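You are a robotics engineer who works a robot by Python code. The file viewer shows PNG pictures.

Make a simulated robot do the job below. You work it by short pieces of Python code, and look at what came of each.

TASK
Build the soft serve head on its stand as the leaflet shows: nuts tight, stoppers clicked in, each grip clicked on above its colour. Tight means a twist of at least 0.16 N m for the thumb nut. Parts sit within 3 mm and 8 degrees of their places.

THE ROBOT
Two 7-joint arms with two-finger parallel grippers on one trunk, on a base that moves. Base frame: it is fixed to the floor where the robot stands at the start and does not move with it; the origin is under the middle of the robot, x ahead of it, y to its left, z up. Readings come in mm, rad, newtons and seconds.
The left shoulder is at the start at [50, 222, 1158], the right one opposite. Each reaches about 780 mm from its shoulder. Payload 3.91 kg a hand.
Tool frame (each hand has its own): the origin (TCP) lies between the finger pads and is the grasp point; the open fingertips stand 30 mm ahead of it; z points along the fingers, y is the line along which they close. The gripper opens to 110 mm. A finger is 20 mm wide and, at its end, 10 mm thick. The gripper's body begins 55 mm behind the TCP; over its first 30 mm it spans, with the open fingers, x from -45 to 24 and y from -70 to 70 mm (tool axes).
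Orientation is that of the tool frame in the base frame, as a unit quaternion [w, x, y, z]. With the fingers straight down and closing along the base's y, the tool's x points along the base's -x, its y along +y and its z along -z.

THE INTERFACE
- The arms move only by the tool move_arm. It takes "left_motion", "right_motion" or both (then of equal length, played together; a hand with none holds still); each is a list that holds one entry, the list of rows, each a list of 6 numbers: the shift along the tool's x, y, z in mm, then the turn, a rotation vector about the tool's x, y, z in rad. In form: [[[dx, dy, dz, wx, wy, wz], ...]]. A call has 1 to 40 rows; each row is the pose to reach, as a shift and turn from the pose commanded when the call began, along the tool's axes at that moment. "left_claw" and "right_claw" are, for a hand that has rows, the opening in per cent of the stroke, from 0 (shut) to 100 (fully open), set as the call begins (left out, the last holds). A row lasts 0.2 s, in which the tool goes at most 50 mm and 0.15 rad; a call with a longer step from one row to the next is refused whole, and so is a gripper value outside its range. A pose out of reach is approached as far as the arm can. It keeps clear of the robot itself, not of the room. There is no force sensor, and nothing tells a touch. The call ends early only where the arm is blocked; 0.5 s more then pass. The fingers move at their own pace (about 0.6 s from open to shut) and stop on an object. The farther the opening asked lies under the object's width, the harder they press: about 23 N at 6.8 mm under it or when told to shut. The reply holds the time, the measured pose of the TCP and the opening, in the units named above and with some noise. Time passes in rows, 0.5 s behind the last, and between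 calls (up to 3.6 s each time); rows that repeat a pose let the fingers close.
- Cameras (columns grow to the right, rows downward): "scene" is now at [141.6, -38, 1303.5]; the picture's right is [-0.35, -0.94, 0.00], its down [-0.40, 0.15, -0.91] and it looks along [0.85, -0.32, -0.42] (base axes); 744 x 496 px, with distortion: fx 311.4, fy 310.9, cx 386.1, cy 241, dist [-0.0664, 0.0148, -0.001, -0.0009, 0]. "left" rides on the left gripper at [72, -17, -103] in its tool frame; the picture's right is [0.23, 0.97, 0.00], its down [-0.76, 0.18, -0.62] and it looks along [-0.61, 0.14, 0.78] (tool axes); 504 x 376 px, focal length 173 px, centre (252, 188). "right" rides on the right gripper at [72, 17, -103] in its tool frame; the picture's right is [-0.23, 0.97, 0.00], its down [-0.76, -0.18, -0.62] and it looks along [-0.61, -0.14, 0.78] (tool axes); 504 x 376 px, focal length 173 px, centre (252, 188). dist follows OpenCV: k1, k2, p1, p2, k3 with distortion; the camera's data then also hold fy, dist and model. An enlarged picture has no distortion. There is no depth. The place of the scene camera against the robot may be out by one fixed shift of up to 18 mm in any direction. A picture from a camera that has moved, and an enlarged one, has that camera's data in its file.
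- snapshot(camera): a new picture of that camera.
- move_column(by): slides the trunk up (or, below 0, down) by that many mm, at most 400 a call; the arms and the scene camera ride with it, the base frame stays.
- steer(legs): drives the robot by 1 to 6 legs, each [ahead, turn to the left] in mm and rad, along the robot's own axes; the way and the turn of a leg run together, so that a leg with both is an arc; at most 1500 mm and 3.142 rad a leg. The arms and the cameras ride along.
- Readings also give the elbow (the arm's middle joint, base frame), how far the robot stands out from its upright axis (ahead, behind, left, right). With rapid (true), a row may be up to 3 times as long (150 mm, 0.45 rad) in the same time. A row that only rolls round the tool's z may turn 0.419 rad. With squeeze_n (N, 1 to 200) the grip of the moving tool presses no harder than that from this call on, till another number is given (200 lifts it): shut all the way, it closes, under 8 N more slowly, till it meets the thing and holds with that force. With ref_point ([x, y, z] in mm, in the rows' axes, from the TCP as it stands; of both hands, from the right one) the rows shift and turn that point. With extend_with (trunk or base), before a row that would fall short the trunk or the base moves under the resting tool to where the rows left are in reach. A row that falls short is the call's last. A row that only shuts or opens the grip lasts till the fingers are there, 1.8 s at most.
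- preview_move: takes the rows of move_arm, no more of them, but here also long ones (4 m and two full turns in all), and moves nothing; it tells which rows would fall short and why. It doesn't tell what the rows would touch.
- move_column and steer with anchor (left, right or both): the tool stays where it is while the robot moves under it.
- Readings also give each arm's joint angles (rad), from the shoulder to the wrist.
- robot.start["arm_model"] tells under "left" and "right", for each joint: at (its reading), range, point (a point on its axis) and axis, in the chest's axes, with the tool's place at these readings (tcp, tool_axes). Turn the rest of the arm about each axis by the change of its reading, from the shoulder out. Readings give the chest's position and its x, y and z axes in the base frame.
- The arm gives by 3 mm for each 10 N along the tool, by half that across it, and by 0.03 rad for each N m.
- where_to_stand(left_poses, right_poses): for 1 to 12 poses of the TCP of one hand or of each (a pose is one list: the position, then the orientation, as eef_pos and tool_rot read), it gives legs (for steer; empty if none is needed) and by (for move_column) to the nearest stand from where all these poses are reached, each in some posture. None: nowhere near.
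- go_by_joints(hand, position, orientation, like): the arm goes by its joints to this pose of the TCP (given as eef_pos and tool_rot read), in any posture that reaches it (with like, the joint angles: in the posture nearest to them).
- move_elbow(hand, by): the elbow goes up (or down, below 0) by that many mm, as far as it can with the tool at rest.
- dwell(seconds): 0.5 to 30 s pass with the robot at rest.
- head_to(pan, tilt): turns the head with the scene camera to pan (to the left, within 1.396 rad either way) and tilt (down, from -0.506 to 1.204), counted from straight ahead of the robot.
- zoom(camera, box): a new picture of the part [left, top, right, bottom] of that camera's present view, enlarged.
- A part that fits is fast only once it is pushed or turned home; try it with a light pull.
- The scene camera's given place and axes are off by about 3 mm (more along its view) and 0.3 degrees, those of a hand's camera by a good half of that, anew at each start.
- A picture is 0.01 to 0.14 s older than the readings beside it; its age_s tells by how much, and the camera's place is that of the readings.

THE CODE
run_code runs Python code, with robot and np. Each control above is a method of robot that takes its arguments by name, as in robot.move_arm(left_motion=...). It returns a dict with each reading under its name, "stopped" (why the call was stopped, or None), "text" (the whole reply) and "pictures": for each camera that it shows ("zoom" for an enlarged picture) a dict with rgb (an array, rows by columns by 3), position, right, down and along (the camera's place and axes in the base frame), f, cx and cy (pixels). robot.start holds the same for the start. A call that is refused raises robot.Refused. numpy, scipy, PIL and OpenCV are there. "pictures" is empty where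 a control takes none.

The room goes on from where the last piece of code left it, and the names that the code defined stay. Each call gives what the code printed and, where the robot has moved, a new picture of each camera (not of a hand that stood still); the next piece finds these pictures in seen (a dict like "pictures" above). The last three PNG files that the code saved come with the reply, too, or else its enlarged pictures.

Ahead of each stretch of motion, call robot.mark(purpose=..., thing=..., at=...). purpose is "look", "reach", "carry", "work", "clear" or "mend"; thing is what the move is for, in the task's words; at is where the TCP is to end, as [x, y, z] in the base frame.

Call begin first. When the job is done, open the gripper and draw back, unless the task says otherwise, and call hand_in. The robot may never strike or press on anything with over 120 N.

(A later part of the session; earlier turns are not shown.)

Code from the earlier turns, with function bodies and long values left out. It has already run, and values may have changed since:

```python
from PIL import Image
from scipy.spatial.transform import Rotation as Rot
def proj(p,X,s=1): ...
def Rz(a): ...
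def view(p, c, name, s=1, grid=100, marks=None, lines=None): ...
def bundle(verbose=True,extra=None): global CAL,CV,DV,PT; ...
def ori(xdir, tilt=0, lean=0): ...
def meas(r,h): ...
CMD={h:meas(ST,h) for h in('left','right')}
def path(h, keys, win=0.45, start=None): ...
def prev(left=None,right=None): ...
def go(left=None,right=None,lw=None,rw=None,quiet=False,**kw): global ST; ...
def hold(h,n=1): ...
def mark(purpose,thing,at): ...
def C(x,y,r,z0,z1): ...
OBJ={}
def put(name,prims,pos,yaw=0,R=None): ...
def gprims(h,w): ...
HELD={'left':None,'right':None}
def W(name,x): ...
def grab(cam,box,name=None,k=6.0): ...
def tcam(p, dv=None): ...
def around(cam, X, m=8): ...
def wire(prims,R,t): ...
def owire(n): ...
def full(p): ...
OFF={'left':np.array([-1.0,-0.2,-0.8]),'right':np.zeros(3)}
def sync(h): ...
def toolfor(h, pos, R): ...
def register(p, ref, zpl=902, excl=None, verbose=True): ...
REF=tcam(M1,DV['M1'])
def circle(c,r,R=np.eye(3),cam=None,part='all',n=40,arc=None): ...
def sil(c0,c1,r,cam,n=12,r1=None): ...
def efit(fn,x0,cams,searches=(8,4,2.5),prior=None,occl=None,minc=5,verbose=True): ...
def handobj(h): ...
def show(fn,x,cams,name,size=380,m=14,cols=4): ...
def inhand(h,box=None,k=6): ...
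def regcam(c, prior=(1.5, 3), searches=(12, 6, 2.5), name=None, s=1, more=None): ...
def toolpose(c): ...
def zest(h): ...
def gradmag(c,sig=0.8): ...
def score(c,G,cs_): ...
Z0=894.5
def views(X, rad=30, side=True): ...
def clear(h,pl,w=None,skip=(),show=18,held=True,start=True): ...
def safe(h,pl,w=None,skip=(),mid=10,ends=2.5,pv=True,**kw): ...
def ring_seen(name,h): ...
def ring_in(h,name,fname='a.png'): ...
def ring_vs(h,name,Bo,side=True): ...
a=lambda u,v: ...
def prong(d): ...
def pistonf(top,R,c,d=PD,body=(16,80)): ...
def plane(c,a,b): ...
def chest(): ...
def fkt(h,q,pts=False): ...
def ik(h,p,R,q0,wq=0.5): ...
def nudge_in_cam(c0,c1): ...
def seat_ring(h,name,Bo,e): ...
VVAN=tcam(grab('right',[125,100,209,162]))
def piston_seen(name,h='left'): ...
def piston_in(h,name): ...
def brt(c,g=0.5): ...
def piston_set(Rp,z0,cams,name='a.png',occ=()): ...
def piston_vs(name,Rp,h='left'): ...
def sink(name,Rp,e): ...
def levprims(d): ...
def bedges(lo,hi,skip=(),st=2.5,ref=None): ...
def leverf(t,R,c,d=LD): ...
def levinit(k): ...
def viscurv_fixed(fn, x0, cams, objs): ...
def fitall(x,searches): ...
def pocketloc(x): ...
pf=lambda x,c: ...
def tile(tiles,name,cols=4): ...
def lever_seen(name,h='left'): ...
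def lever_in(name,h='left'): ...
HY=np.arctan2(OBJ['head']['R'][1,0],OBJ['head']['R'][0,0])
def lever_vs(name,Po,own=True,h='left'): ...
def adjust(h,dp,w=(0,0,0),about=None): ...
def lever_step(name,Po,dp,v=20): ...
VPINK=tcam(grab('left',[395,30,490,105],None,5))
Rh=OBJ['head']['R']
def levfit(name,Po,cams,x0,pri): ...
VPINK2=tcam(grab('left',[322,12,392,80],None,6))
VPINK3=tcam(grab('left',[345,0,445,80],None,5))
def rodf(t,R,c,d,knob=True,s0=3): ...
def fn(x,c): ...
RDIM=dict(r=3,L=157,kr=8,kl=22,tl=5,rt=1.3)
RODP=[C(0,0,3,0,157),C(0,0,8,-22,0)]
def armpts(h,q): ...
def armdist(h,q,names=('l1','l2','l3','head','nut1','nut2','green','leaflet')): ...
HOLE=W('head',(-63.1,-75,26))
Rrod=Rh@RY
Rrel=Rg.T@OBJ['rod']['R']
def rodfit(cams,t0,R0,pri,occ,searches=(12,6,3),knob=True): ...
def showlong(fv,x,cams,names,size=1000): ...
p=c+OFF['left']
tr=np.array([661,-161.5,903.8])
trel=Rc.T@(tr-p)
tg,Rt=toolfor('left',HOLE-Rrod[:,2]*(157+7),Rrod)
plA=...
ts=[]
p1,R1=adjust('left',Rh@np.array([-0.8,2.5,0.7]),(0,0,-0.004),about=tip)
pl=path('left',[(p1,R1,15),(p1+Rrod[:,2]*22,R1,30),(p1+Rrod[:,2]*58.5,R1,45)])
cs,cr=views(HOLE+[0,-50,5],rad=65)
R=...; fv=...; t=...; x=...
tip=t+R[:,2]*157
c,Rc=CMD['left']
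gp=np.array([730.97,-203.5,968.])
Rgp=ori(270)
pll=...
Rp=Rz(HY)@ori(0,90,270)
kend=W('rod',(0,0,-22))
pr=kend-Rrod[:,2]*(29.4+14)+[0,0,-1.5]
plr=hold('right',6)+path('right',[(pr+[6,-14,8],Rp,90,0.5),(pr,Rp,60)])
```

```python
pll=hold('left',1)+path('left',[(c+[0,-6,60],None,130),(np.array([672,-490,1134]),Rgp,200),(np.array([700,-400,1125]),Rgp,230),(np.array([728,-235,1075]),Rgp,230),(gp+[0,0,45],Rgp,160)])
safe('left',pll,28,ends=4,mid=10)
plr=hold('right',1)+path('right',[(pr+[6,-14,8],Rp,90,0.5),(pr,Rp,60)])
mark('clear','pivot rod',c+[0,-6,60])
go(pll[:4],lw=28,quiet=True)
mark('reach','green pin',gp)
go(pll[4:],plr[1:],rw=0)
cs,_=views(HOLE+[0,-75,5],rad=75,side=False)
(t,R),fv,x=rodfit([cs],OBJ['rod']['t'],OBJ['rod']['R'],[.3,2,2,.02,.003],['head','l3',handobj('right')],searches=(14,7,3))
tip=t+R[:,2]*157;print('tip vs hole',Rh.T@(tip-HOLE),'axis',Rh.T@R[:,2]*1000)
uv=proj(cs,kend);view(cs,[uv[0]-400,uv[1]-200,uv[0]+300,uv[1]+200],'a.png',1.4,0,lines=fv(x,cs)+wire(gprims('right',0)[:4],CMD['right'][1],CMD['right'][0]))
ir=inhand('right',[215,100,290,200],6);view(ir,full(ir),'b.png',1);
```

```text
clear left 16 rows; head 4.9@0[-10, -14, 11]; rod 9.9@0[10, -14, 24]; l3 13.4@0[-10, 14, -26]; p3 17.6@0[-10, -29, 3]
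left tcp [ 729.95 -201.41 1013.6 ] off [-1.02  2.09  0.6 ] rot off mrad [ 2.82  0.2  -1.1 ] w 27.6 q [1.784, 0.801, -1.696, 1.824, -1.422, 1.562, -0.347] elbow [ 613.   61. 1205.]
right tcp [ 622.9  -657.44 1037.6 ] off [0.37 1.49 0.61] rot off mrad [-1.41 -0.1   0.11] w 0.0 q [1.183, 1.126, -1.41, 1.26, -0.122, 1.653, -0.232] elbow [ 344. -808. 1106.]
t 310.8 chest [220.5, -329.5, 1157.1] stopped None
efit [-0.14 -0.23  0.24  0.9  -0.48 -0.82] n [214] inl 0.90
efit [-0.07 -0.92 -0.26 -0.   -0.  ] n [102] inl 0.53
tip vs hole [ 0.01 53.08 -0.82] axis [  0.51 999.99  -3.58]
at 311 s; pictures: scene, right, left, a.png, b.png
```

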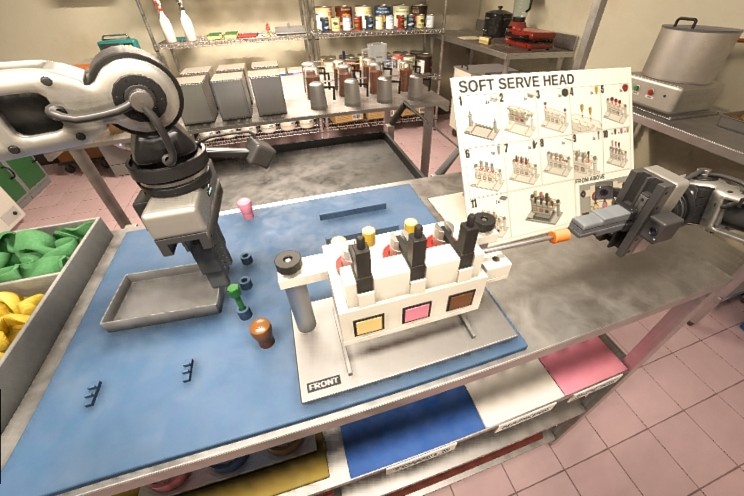

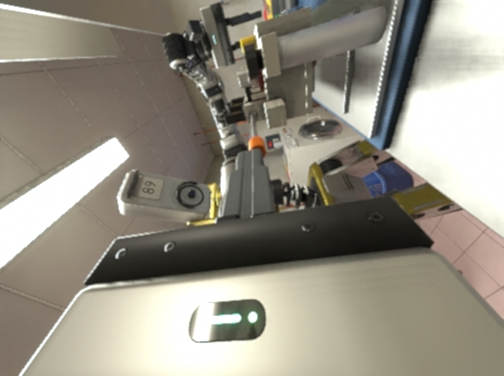

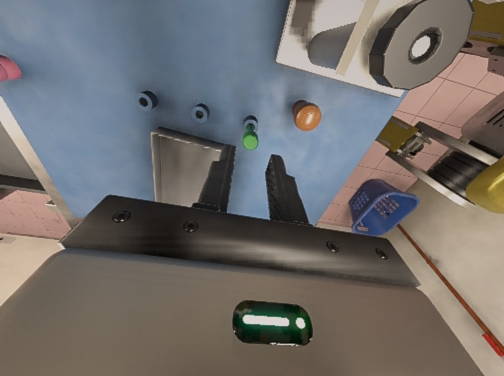

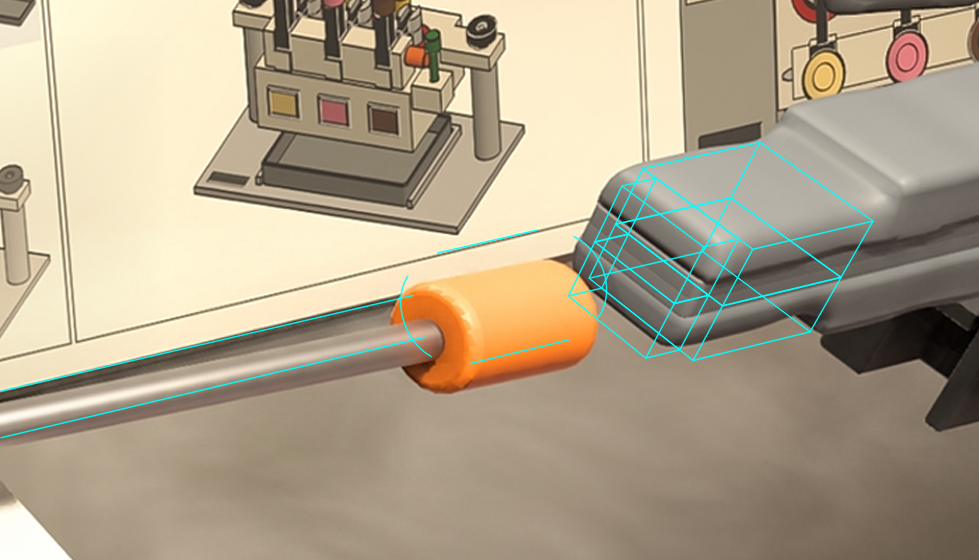

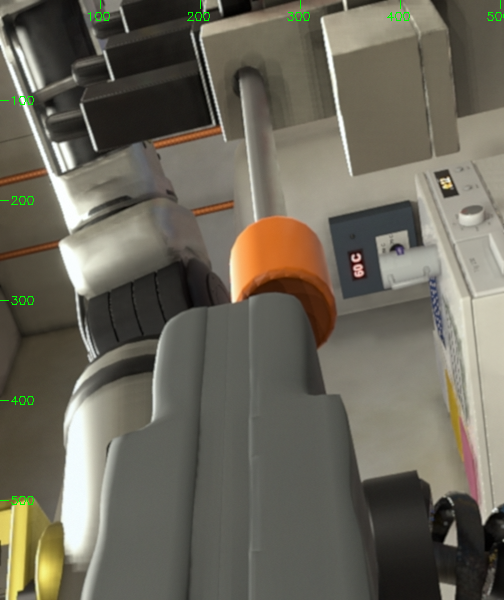

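```python
cr=regcam(tcam(grab('right',[200,10,330,170],None,4)),searches=(12,6,2.5),name='c.png',s=1.2)
R0=Rot.from_rotvec([0.035,0,0]).as_matrix()@Rrod;t0=HOLE+[0,0,-0.9]-R0[:,2]*104
(t,R),fv,x=rodfit([cs,cr],t0,R0,[2,2,2,.02,.01],['head','l3',handobj('right')],searches=(10,6,3))
tip=t+R[:,2]*157;kend=t-R[:,2]*22;print('tip vs hole',Rh.T@(tip-HOLE),'axis',Rh.T@R[:,2]*1000,'knob end',kend)
p,Rr_=toolpose(cr);print('right by cam',p-CMD['right'][0],'knob end in tool',Rr_.T@(kend-p))
uv=proj(cs,kend);view(cs,[uv[0]-400,uv[1]-200,uv[0]+300,uv[1]+200],'a.png',1.2,0,lines=fv(x,cs));showlong(fv,x,[cr],['b.png'],500)
```

```text
efit [-0.8   0.41  2.38  4.16  3.78 -3.05] n [89] inl 0.71
efit [-0.48 -0.52 -0.35  0.   -0.  ] n [110, 104] inl 0.80
tip vs hole [-0.08 52.44  0.89] axis [  2.63 999.32  36.81] knob end [ 621.62 -616.96 1032.85]
right by cam [-0.63  1.42  1.7 ] knob end in tool [-0.01  5.83 40.55]
at 311 s; pictures: c.png, a.png, b.png
```

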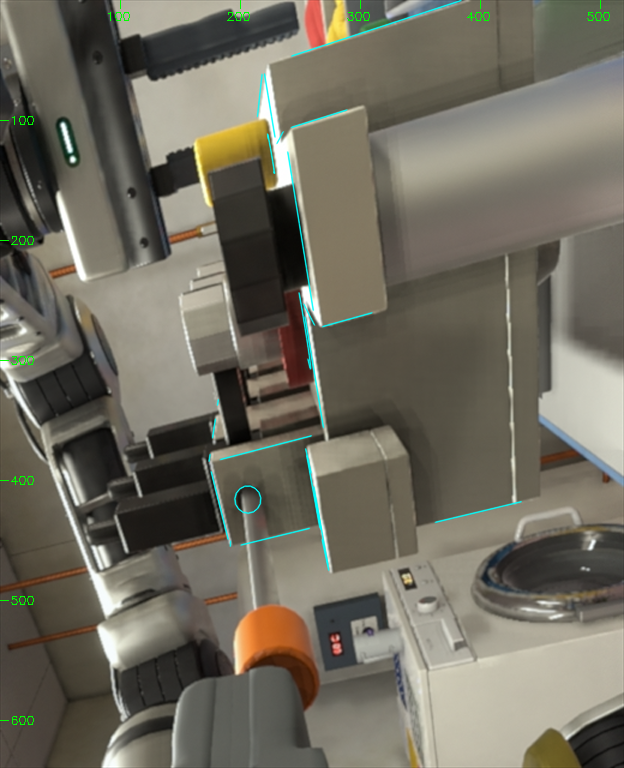

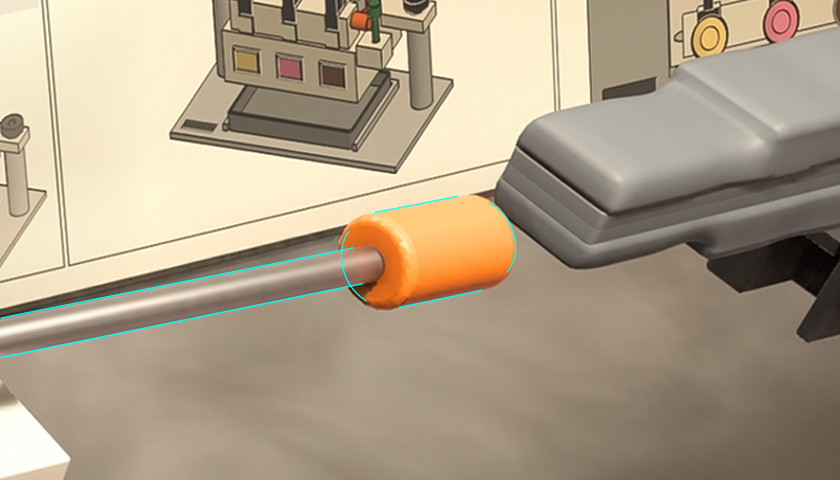

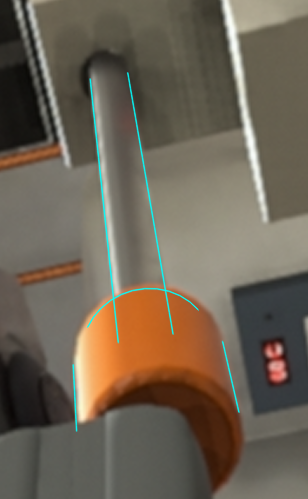

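```python
offr=np.array([-0.3,1.4,1.2])
def rp(d,dz=0):
    sag=1+2/d*(179-d) if d>=53 else 5.8
    return HOLE-Rrod[:,2]*(179-d+29.4)+[0,0,-sag+0.8+dz]-offr
Rp=CMD['right'][1]
mark('work','pivot rod',rp(157))
ok=True
for ks in ([(rp(50),Rp,35),(rp(80),Rp,40)],[(rp(110),Rp,55),(rp(135),Rp,50)],[(rp(152),Rp,45),(rp(159.5),Rp,18)]):
    r=go(right=path('right',ks,win=0.3),quiet=True)
    o=meas(r,'right')[0]-CMD['right'][0];print('off',o,r['stopped'])
    if o[1]<-3.5 or r['stopped']: break
cs,_=views(W('head',(-63,0,30)),rad=40,side=False)
cs=regcam(register(tcam(grab('scene',around('scene',[W('head',(a,b,z)) for a in(-80,30) for b in(-135,95) for z in(0,60)],2)),DV['M1']),REF,verbose=False),prior=(.5,1),searches=(5,2.5))
put('rod',RODP,HOLE+[0,0,-0.7],R=Rrod)
ts=[]
for X in(W('head',(-63,80,26)),W('head',(-63,-90,26))):
    uv=proj(cs,X);h=130;ts.append(view(cs,[uv[0]-h,uv[1]-h,uv[0]+h,uv[1]+h],None,2.2,0,lines=rodf(OBJ['rod']['t'],Rh,cs,RDIM,s0=150)))
tile(ts,'a.png')
```

```text
off [-0.35  0.85 -0.68] None
off [ 0.16  1.19 -1.58] None
off [ 0.14 -1.43 -0.93] None
efit [-0.84 -0.39  0.2   0.17 -0.23  0.77] n [163] inl 0.91
efit [-0.2  -0.35  0.49  0.43  0.34  0.35] n [197] inl 0.89
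at 315 s; pictures: scene, right, a.png
```

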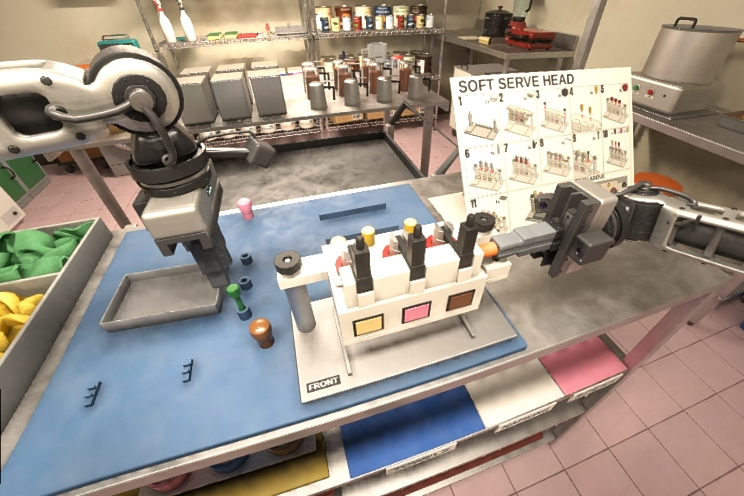

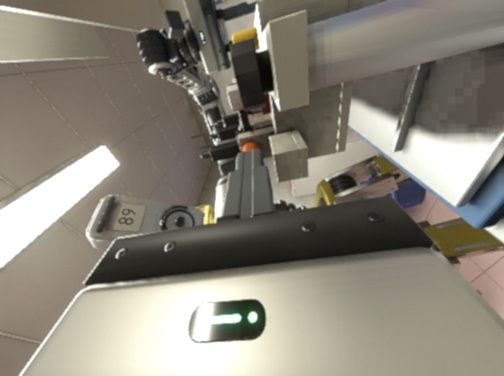

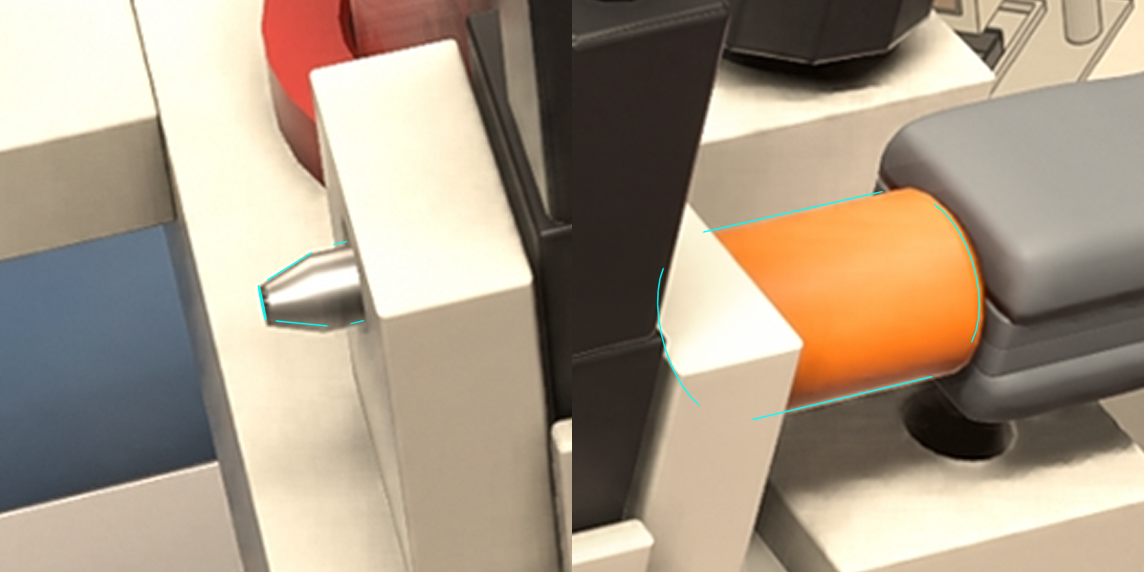

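```python
VBR=tcam(grab('left',[280,88,335,142],None,6))
cl=tcam(grab('left',[222,100,282,165],None,6))
cs=register(tcam(grab('scene',[200,255,300,360]),DV['M1']),REF)
def pinf(t,R,c,d=dict(hr=8,h0=47.6,h1=61.4,r=3.8),s0=17):
    ax=R[:,2];side=(c['position']-t)@ax
    L=sil(t+ax*s0,t+ax*(d['h0']-1),d['r'],c,16)+sil(t+ax*(d['h0']+2),t+ax*(d['h1']-2),d['hr'],c,8)
    L+=[circle(t+ax*(d['h1']-0.4),d['hr']-0.9,R,c,'far' if side>d['h1'] else 'near',n=24,arc=1.1),circle(t+ax*(d['h0']+0.5),d['hr']-0.6,R,c,'near' if side>d['h0'] else 'far',n=24,arc=1.1)]
    return L
t0=OBJ['green']['t'];R0=np.eye(3)
def pp(x): 
    R=Rot.from_rotvec([x[3],x[4],0]).as_matrix()@R0;return t0+R0[:,2]*54.5+x[:3]-R[:,2]*54.5,R
fn=lambda x,cc:pinf(*pp(x),cc)
fv=viscurv_fixed(fn,np.zeros(5),[cs,cl],[dict(pr=OBJ['green']['pr'],t=t0,R=R0),'hgreen',handobj('left')])
x=efit(fv,np.zeros(5),[cs,cl],(14,7,3),prior=[3,3,1,.05,.05],minc=3);t,R=pp(x);print(t,R[:,2],'head centre',t+R[:,2]*54.5)
show(fv,x,[cs,cl],'a.png',500,25)
p,Rt_=toolpose(cl);print('hand by cam',p-CMD['left'][0],'head minus hand',t+R[:,2]*54.5-p)
z=robot.zoom(camera='scene',box=[565,130,640,186])['pictures']['zoom'];Image.fromarray(z['rgb']).save('b.png')
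```

```text
register n 21 median shift [-1.08  2.07] dv [-0.33 -0.06  0.76 -0.14 -0.22 -1.17] med err 0.14986928714819214
efit [ 0.1  -0.35  0.27  0.01  0.  ] n [59, 43] inl 0.68
[ 730.87 -203.1   895.08] [ 0.   -0.01  1.  ] head centre [ 731.07 -203.86  949.57]
hand by cam [-1.32  0.46  0.52] head minus hand [  1.42  -0.82 -63.95]
at 315 s; pictures: a.png, b.png
```

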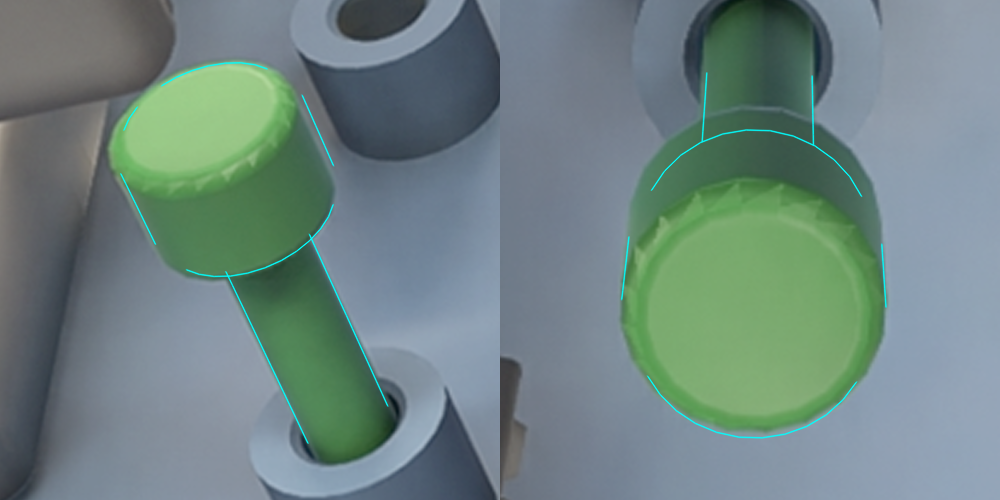

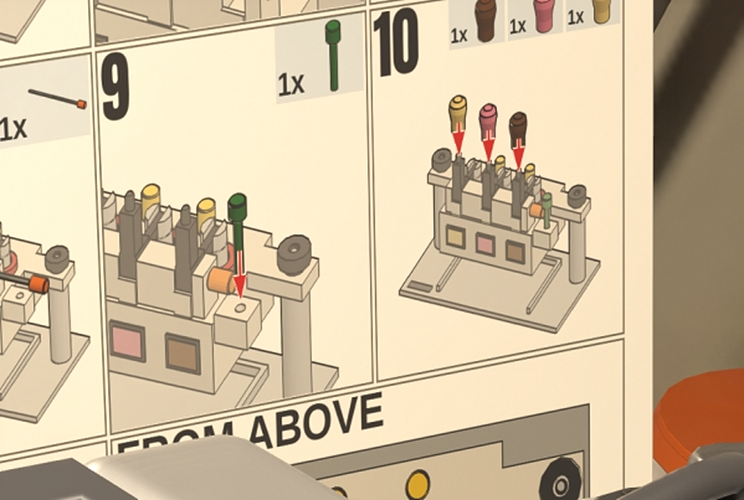

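```python
c,Rc=CMD['right'];pb=c-Rrod[:,2]*80+[0,0,12]
mark('clear','pivot rod',pb)
go(right=path('right',[(c-Rrod[:,2]*15,None,80),(pb,None,140)]),quiet=True)
c,Rc=CMD['left'];tgp=c+[1.2,-0.6,-45.5]
mark('reach','green pin',tgp)
pl=path('left',[(tgp,None,100)]);clear('left',pl,28)
go(pl,quiet=True);go(hold('left',1),lw=0)
ih=inhand('left',[222,115,282,185],6);view(ih,full(ih),'a.png',1.3)
OFF['left']=zest('left')-CMD['left'][0]
p=grab('right',[190,0,350,165],None,4)
cr=regcam(tcam(p),searches=(12,6,2.5),name='c.png',s=1.2,more=[circle(W('head',(-63,-104.66,6)),4.6)]+rodf(OBJ['rod']['t'],Rh,tcam(p),RDIM)[5:])
```

```text
clear left 5 rows; green 4.9@4[-2, 14, 11]
left tcp [ 732.18 -202.2   967.9 ] off [0.01 1.9  0.4 ] rot off mrad [ 0.2  -2.82  1.72] w 15.0 q [1.698, 0.798, -1.733, 1.824, -1.503, 1.482, -0.344] elbow [ 618.   60. 1184.]
t 319.1 chest [219.7, -329.6, 1157.9] stopped None
off by reading [0.01 1.9  0.4 ] cam [0.78 1.43 0.47] fk [-0.72  1.62  0.66]
efit [-1.21  1.67  3.85 -2.53 -0.67 -0.68] n [121] inl 0.76
at 319 s; pictures: scene, right, left, a.png, c.png
```

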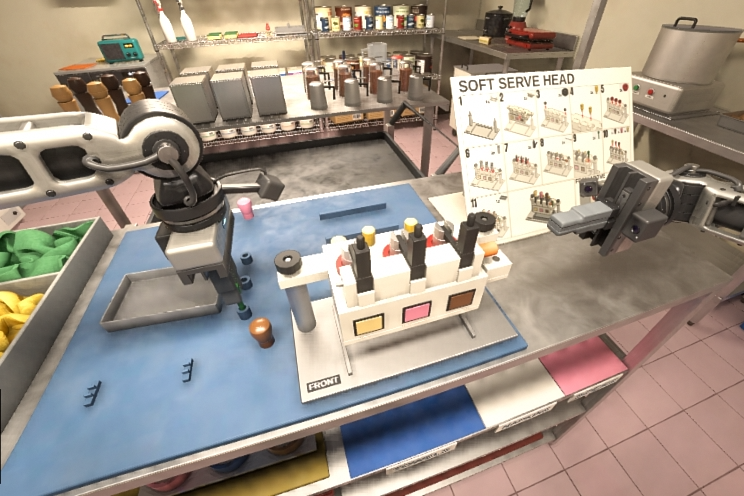

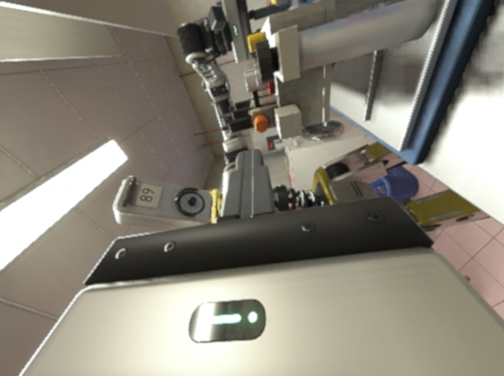

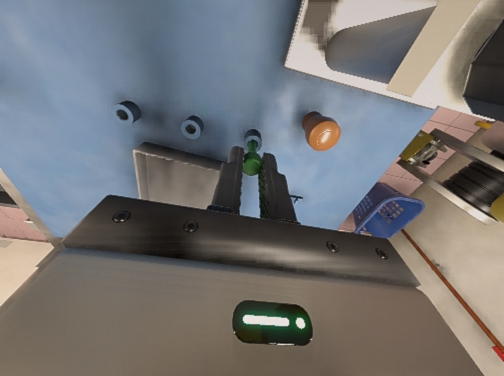

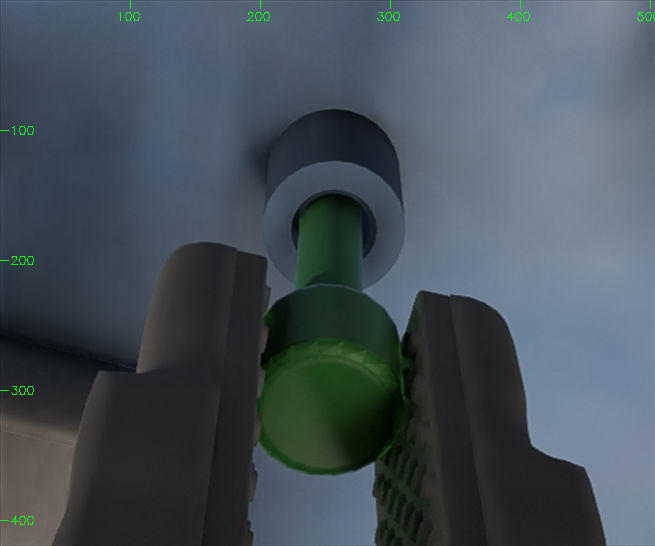

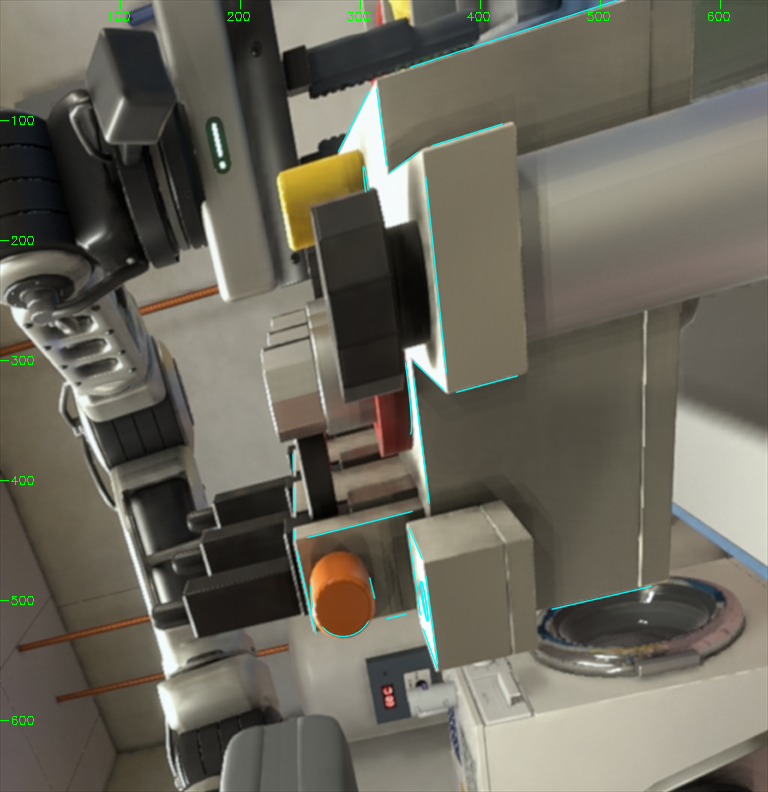

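```python
RREF=cr
VBR2=tcam(grab('left',[290,100,355,165],None,6))
c,Rc=CMD['left'];p=c+OFF['left']
Rg_=Rot.from_rotvec([0.01,0,0]).as_matrix();tgn=np.array([731,-203.9,949.5])-Rg_[:,2]*54.5
trel=Rc.T@(tgn-p);trel[1]=0;HELD['left']=('green',Rc.T@Rg_,trel);print(trel)
OFF['left']=np.zeros(3);sync('left')
BH=W('head',(-63,-104.66,6))
tg,Rt=toolfor('left',BH+[0,0,4],np.eye(3));print(tg)
pl=path('left',[(c+[0,0,40],None,100),(np.array([722,-245,1115]),None,230),(np.array([695,-350,1142]),Rt,230),(np.array([660,-510,1140]),Rt,230),(tg+[1,-4,30],Rt,170),(tg,Rt,70)])
safe('left',pl,15,skip=('hgreen',),ends=2,mid=8)
mark('carry','green pin',tg-[0,0,20])
go(pl)
OFF['left']=zest('left')-CMD['left'][0];sync('left')
def pin_vs():
    cs,cr=views(BH+[0,0,25],rad=35);t0=OBJ['green']['t'];R0=OBJ['green']['R']
    pp=lambda x:(t0+x[:3],Rot.from_rotvec([x[3],x[4],0]).as_matrix()@R0)
    def fn(x,cc):
        t,R=pp(x);return pinf(t,R,cc,s0=3)+[circle(t+R[:,2]*0.3,2.7,R,cc,'near',n=12,arc=0.9)]
    fv=viscurv_fixed(fn,np.zeros(5),[cs,cr],[dict(pr=OBJ['green']['pr'],t=t0,R=R0),'head','rod',handobj('left'),handobj('right')])
    x=efit(fv,np.zeros(5),[cs,cr],(10,6,3),prior=[2,2,2,.02,.02],minc=3);t,R=pp(x);print('pin foot vs hole',Rh.T@(t-BH),'axis mrad',R[:,2]*1000)
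    show(lambda x,cc:fv(x,cc)+[circle(BH,4.6)],x,[cs,cr],'a.png',520,25);return t,R
t,R=pin_vs()
```

```text
[ 0.9   0.   73.01]
[ 621.47 -518.53 1095.69]
clear left 17 rows; green>rod 3.8@16[-3, 0, 51]; green>table 3.8@0[5, 0, 73]; green>head 4.0@16[-1, -3, 73]
left tcp [ 620.6  -517.61 1097.3 ] off [-0.86  0.92  1.61] rot off mrad [1.34 2.24 1.71] w 15.0 q [1.936, -0.232, -1.581, 1.117, -1.208, 1.635, 0.0] elbow [ 600. -229. 1261.]
t 323.0 chest [219.7, -329.6, 1158.4] stopped None
off by reading [-0.86  0.92  1.61] cam [-0.81 -1.19  0.73] fk [-1.94  0.5   1.54]
efit [-0.14 -0.24  0.02  0.11 -0.12 -0.17] n [193] inl 0.89
efit [-0.2   0.09 -0.58  2.45 -5.73 -1.12] n [140] inl 0.82
efit [-0.53 -0.55 -1.21 -0.01  0.01] n [37, 50] inl 0.73
pin foot vs hole [-1.73 -0.45  4.08] axis mrad [ 12.98   6.42 999.9 ]
at 323 s; pictures: scene, left, a.png
```

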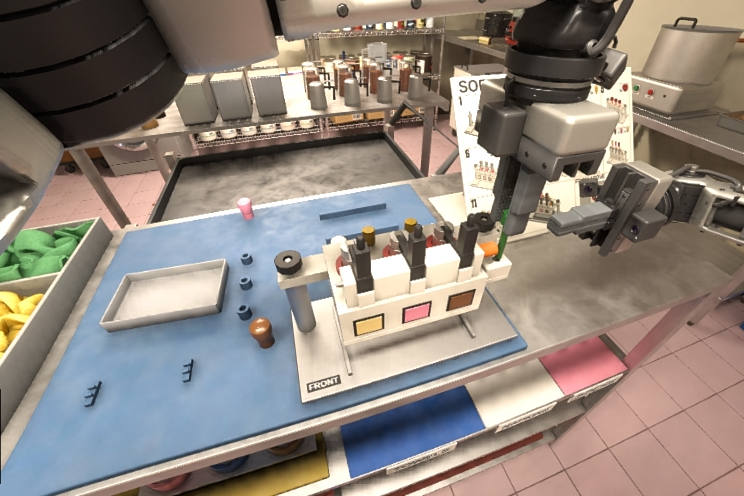

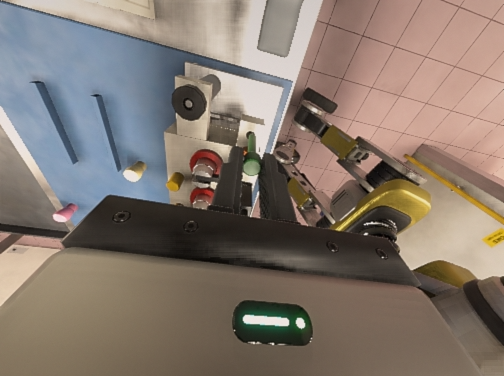

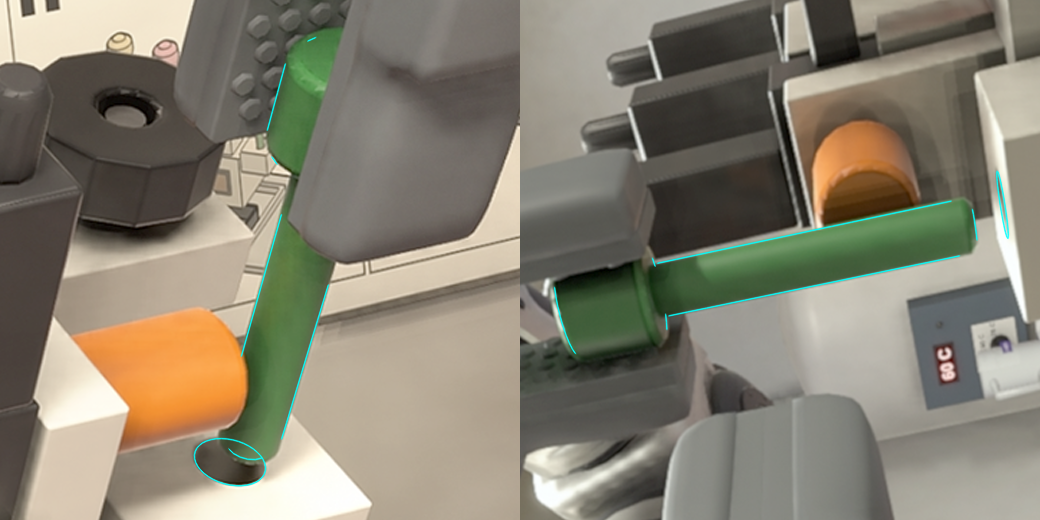

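```python
p1,R1=adjust('left',Rh@np.array([1.6,0.4,-1.5]),(0.003,-0.008,0),about=t)
mark('carry','green pin',p1-[0,0,23])
r=go(path('left',[(p1,R1,12),(p1+[0,0,-8],R1,22)],win=0.3),quiet=True)
o=zest('left')-CMD['left'][0]
if o[2]<3.2:
    r=go(path('left',[(p1+[0,0,-24.5],R1,30)],win=0.3),quiet=True);o=zest('left')-CMD['left'][0]
OFF['left']=o;sync('left');print(Rh.T@(OBJ['green']['t']-BH))
t,R=pin_vs()
```

```text
off by reading [-1.59 -0.65  1.19] cam [-0.05 -1.33  0.8 ] fk [-0.92  0.07  1.54]
off by reading [-0.23 -0.25  6.19] cam [-0.59 -1.73  4.28] fk [0.73 0.02 5.44]
[  1.53  -0.28 -16.68]
efit [-0.67 -0.08 -0.08  0.06 -0.58  0.3 ] n [185] inl 0.88
efit [-0.54  0.2  -0.22  2.3  -6.51 -0.93] n [121] inl 0.80
efit [-0.52 -0.94 -1.33 -0.02  0.01] n [18, 37] inl 0.77
pin foot vs hole [  1.    -1.21 -18.01] axis mrad [ -2.75  18.18 999.83]
at 325 s; pictures: scene, left, a.png
```

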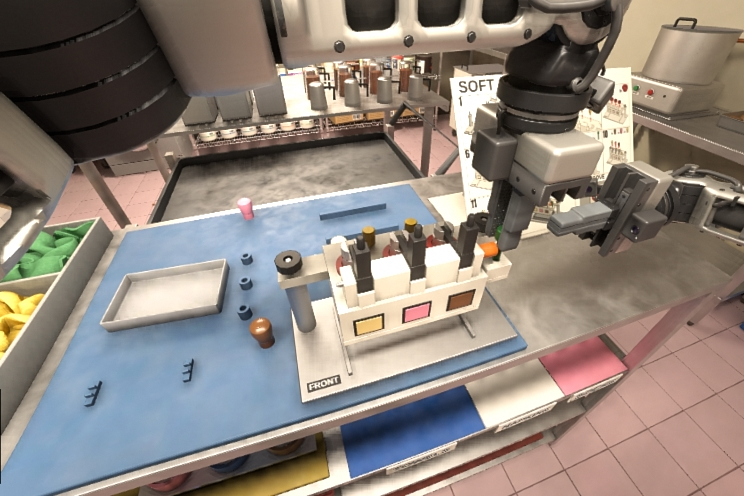

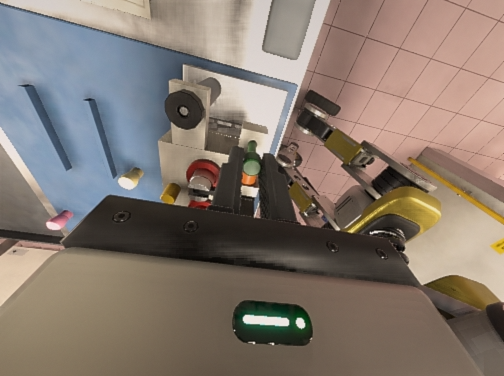

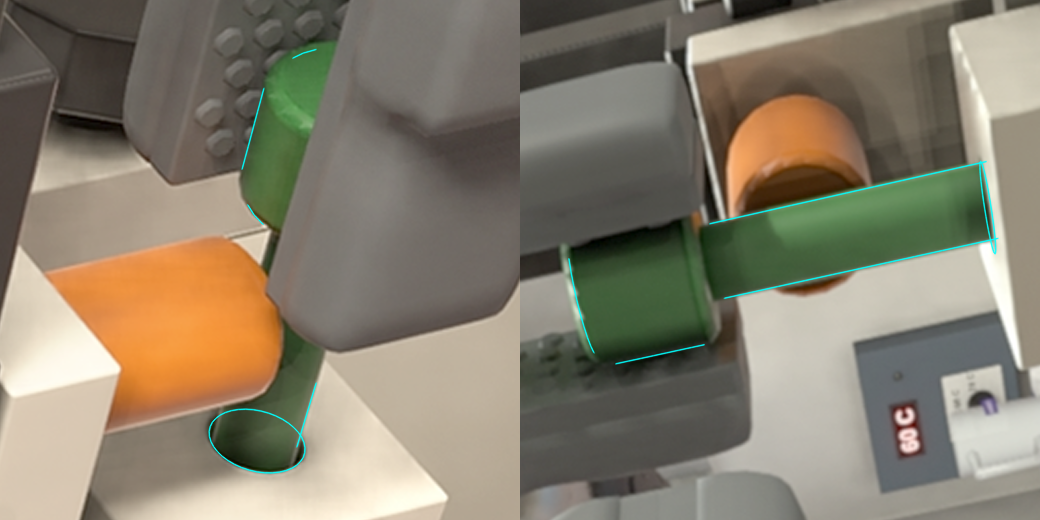

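```python
def sview(X,r=35,m=4):
    pts=[np.array(X)+[a,b,z] for a in(-r,r) for b in(-r,r) for z in(-r,r)]
    return register(tcam(grab('scene',around('scene',pts,m)),DV['M1']),REF)
SB=sview([676.6,-232.7,916],45);SP=sview([992,-201,916],70)
ts=[]
for c_,n in((SB,'brown'),(VBR,'brown'),(VBR2,'brown'),(SP,'pink'),(VPINK,'pink'),(VPINK3,'pink'),(VVAN,'van'),(VPINK2,'pink')):
    o=OBJ[n];uv=proj(c_,np.vstack(owire(n)));lo,hi=uv.min(0),uv.max(0);h=max(hi-lo)/2*1.15;ce=(lo+hi)/2
    q=dict(c_);q['rgb']=(255*(c_['rgb']/255.)**0.75).astype(np.uint8)
    ts.append(view(q,[*(ce-h),*(ce+h)],None,380/(2*h),0)[:375,:375])
tile(ts,'a.png')
```

```text
register n 21 median shift [ 1.32 -0.04] dv [-0.46  0.24  1.14 -0.22  0.13 -0.13] med err 0.05542463962041211
register n 9 median shift [1.11 1.63] dv [-0.17  0.11  1.02 -0.36  0.16  0.24] med err 0.11846828276338783
at 325 s; pictures: a.png
```

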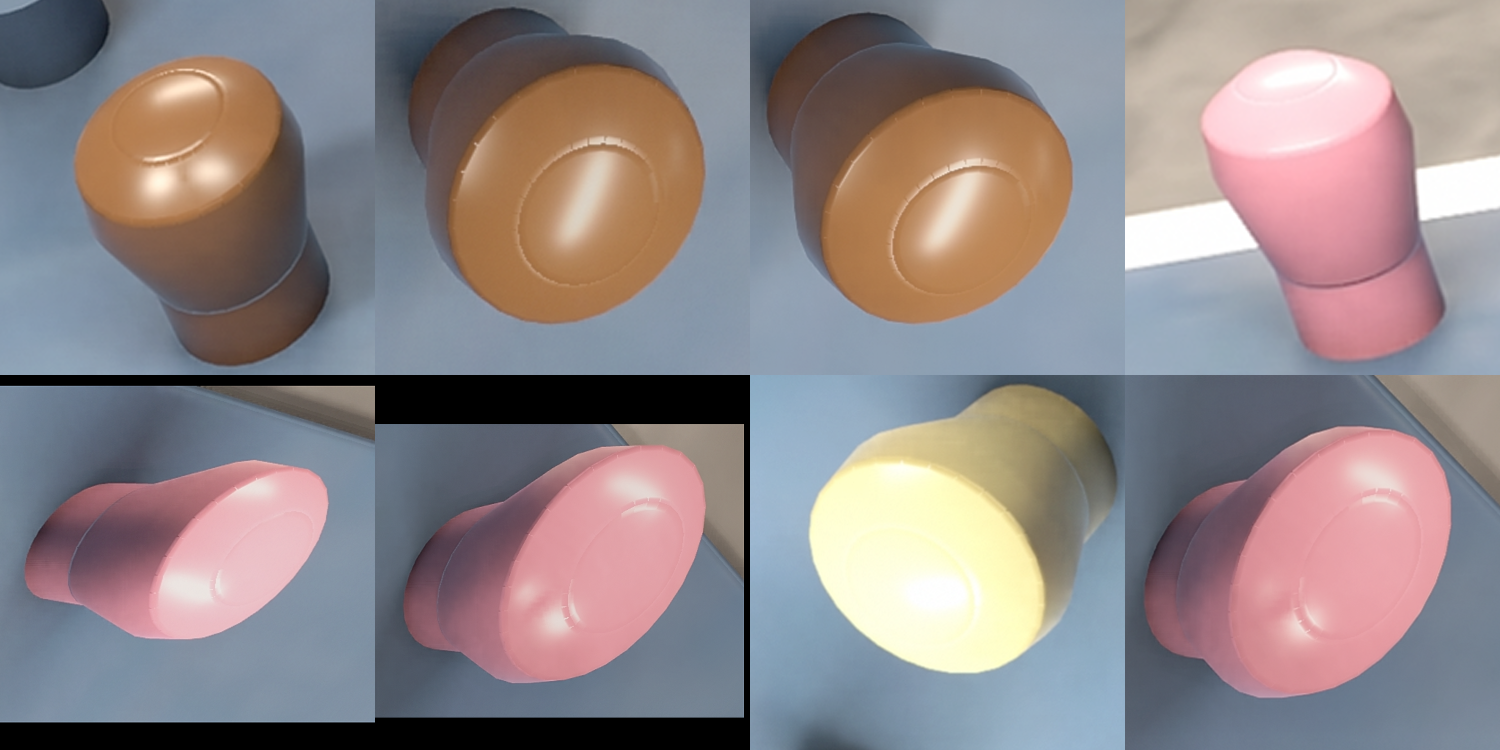

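```python
def csil(t,R,r0,z0,r1,z1,c,n=8,m=0.12):
    C_=R.T@(c['position']-t);Dd=np.hypot(*C_[:2]);a0=np.arctan2(C_[1],C_[0]);k=(r1-r0)/(z1-z0);cp=(r0+k*(C_[2]-z0))/Dd
    ph=np.arccos(np.clip(cp,-.999,.999));s=np.linspace(m,1-m,n);r=r0+(r1-r0)*s;z=z0+(z1-z0)*s
    return [t+np.stack([r*np.cos(a0+g*ph),r*np.sin(a0+g*ph),z],1)@R.T for g in(-1,1)]
GK=['rf','hf','rb','z1','r2','z2','r3','z3']
def gripprims(d):
    P=[C(0,0,d['rf']-.1,0,d['hf'])];zs=np.linspace(d['hf'],d['z1'],6);rs=np.linspace(d['rf'],d['rb'],6)
    P+=[C(0,0,rs[i],zs[i],zs[i+1]) for i in range(5)]
    return P+[C(0,0,d['r2'],d['z1'],d['z2']),C(0,0,d['rb'],d['z1']-.3,d['z1']+.3),C(0,0,d['r3'],d['z2'],d['z3'])]
def gripf(t,R,c,d):
    ax=R[:,2];up=(c['position']-t)@ax
    L=csil(t,R,d['rf'],0,d['rf'],d['hf'],c)+csil(t,R,d['rf'],d['hf'],d['rb'],d['z1'],c,10)+csil(t,R,d['rb'],d['z1'],d['r2'],d['z2'],c,5,.2)
    L+=[circle(t+ax*0.4,d['rf']-.2,R,c,'near' if up>0 else 'far',n=30,arc=1.2),circle(t+ax*d['hf'],d['rf'],R,c,'near',n=30,arc=1.1)]
    if up>d['z3']+20: L+=[circle(t+ax*d['z2'],d['r2'],R,n=50),circle(t+ax*d['z3'],d['r3'],R,n=30)]
    return L
g0=np.array([9.5,13,13.5,33,12.7,40,6.5,43.])
cams=[SB,VBR,VBR2];idx={id(c_):i for i,c_ in enumerate(cams)}
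def fn(x,cc):
    i=idx[id(cc)];return gripf(np.array([x[8+2*i],x[9+2*i],Z0]),np.eye(3),cc,dict(zip(GK,x[:8])))
x0=np.r_[g0,[676.6,-232.7]*3]
for it in range(2):
    fv=viscurv_fixed(fn,x0,cams,[dict(pr=gripprims(dict(zip(GK,x0[:8]-[.5,0,.5,0,.5,0,.5,.5]))),t=np.array([*x0[8:10],Z0]),R=np.eye(3))])
    x0=efit(fv,x0,cams,(12,7,3) if it==0 else (4,2),prior=[1,2,1,3,1,2,1,2]+[3]*6,minc=2.5)
GD=dict(zip(GK,x0[:8]));print(GD);show(fv,x0,cams,'a.png',480,15)
```

```text
efit [  10.44   13.63   13.79   30.26   12.95   38.38    6.93   43.58  676.05 -232.62  676.93 -233.93  677.68 -233.37] n [152, 151, 146] inl 0.91
efit [  10.44   13.53   13.72   29.85   12.97   38.34    6.93   43.56  676.05 -232.62  676.92 -233.93  677.67 -233.36] n [154, 152, 149] inl 0.92
{'rf': np.float64(10.435822908326804), 'hf': np.float64(13.534962362601908), 'rb': np.float64(13.721485136380142), 'z1': np.float64(29.846721862233593), 'r2': np.float64(12.965050180561116), 'z2': np.float64(38.341385597838425), 'r3': np.float64(6.932452003978091), 'z3': np.float64(43.55946651969365)}
at 325 s; pictures: a.png
```

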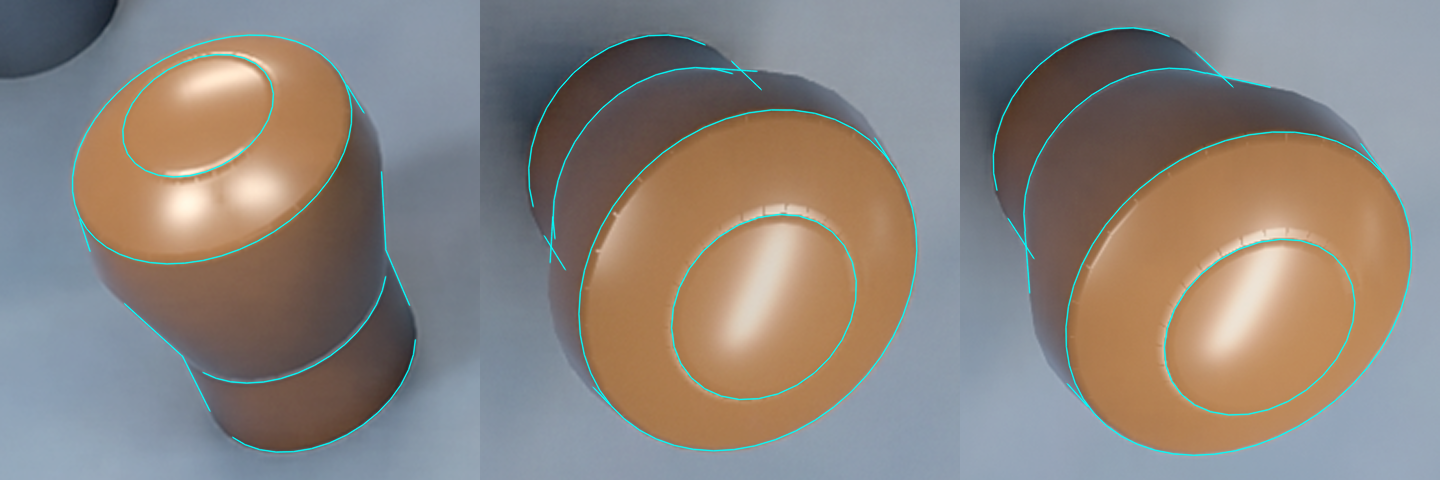

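```python
GD=dict(rf=10.45,hf=13.5,rb=13.75,z1=30,r2=13,z2=38.4,r3=6.95,z3=43.6);GP=gripprims(GD);GPs=gripprims({k:v-(0 if k in('hf','z1','z2') else .5) for k,v in GD.items()})
def grip_on_mat(c,xy,name=None,S=(12,6,3),occ=()):
    fn=lambda x,cc:gripf(np.array([x[0],x[1],Z0]),np.eye(3),cc,GD);G=gradmag(c,1.5)
    fv=viscurv_fixed(fn,xy,[c],[dict(pr=GPs,t=np.array([*xy,Z0]),R=np.eye(3))]+list(occ))
    b=max((score(c,G,fv([xy[0]+a,xy[1]+b],c)),a,b) for a in np.arange(-4,4.1,.5) for b in np.arange(-4,4.1,.5))
    x=efit(fv,[xy[0]+b[1],xy[1]+b[2]],[c],(5,2.5),minc=2.5)
    if name: show(fv,x,[c],name,450,15)
    return x
pk=[grip_on_mat(c_,[992,-201]) for c_ in(SP,VPINK,VPINK2,VPINK3)];vn=grip_on_mat(VVAN,[813.4,-361.4])
put('pink',GP,[*np.mean(pk[1:],0),Z0]);put('van',GP,[*vn,Z0]);put('brown',GP,[676.9,-233.3,Z0])
put('green',OBJ['green']['pr'],BH+[0,0,-18]);HELD['left']=None;OFF['left']=np.zeros(3)
c,Rc=CMD['left'];Rv=ori(285);pv=W('van',(0,0,44))
pl=path('left',[(c+[0,0,4],None,12),(c+[2,0,45],None,130),(np.array([700,-470,1125]),None,220),(pv+[-15,-12,135],Rv,220),(pv+[0,0,45],Rv,160)])
safe('left',pl[2:],42,ends=1,mid=5)
```

```text
efit [ 991.38 -200.49] n [149] inl 0.83
efit [ 992.44 -200.57] n [141] inl 0.87
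efit [ 991.25 -200.48] n [139] inl 0.76
efit [ 992.   -201.67] n [140] inl 0.56
efit [ 815.73 -363.44] n [136] inl 0.60
clear left 12 rows; green 8.6@1[2, 21, 30]; l3 13.2@3[-8, 31, 30]; rod 16.2@0[-8, 21, 30]
at 325 s; pictures: scene
```

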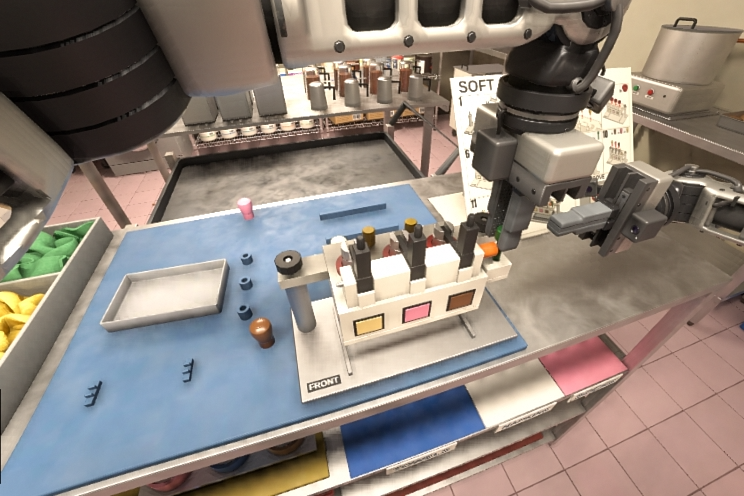

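```python
mark('clear','green pin',c+[2,0,45])
go(pl[:5],lw=42,quiet=True)
mark('reach','yellow grip',pv)
go(pl[5:])
def grip_seen(name):
    o=OBJ[name];pts=[o['t']+[a,b,z] for a in(-16,16) for b in(-16,16) for z in(0,46)]
    c_=tcam(grab('left',around('left',pts,6),None,6));x=grip_on_mat(c_,o['t'][:2],'a.png',occ=[handobj('left')])
    p,R=toolpose(c_);print('hand by cam',p-CMD['left'][0]);return np.array([*x,Z0]),p,R
g,p,R=grip_seen('van');d=g+[0,0,44+45]-p;print(d)
cs,cr=views(BH+[0,0,25],rad=35);show(lambda x,cc:pinf(OBJ['green']['t'],np.eye(3),cc,s0=19),0,[cs,cr],'b.png',450,60)
```

```text
left tcp [ 813.07 -363.25  984.6 ] off [-2.66  0.19  1.1 ] rot off mrad [-0.56  2.77 -2.46] w 41.7 q [1.696, 0.15, -1.765, 1.007, -1.37, 1.494, -0.269] elbow [ 654. -125. 1194.]
t 329.3 chest [221.0, -330.3, 1159.1] stopped None
efit [ 815.28 -362.76] n [146] inl 0.88
hand by cam [-0.52 -1.1   0.05]
[ 0.07  1.78 -0.05]
efit [ 0.2  -0.35 -0.37 -0.18 -0.13 -0.11] n [188] inl 0.91
efit [-0.06  0.43 -0.58  2.58 -6.49 -0.12] n [151] inl 0.84
at 329 s; pictures: scene, left, a.png, b.png
```

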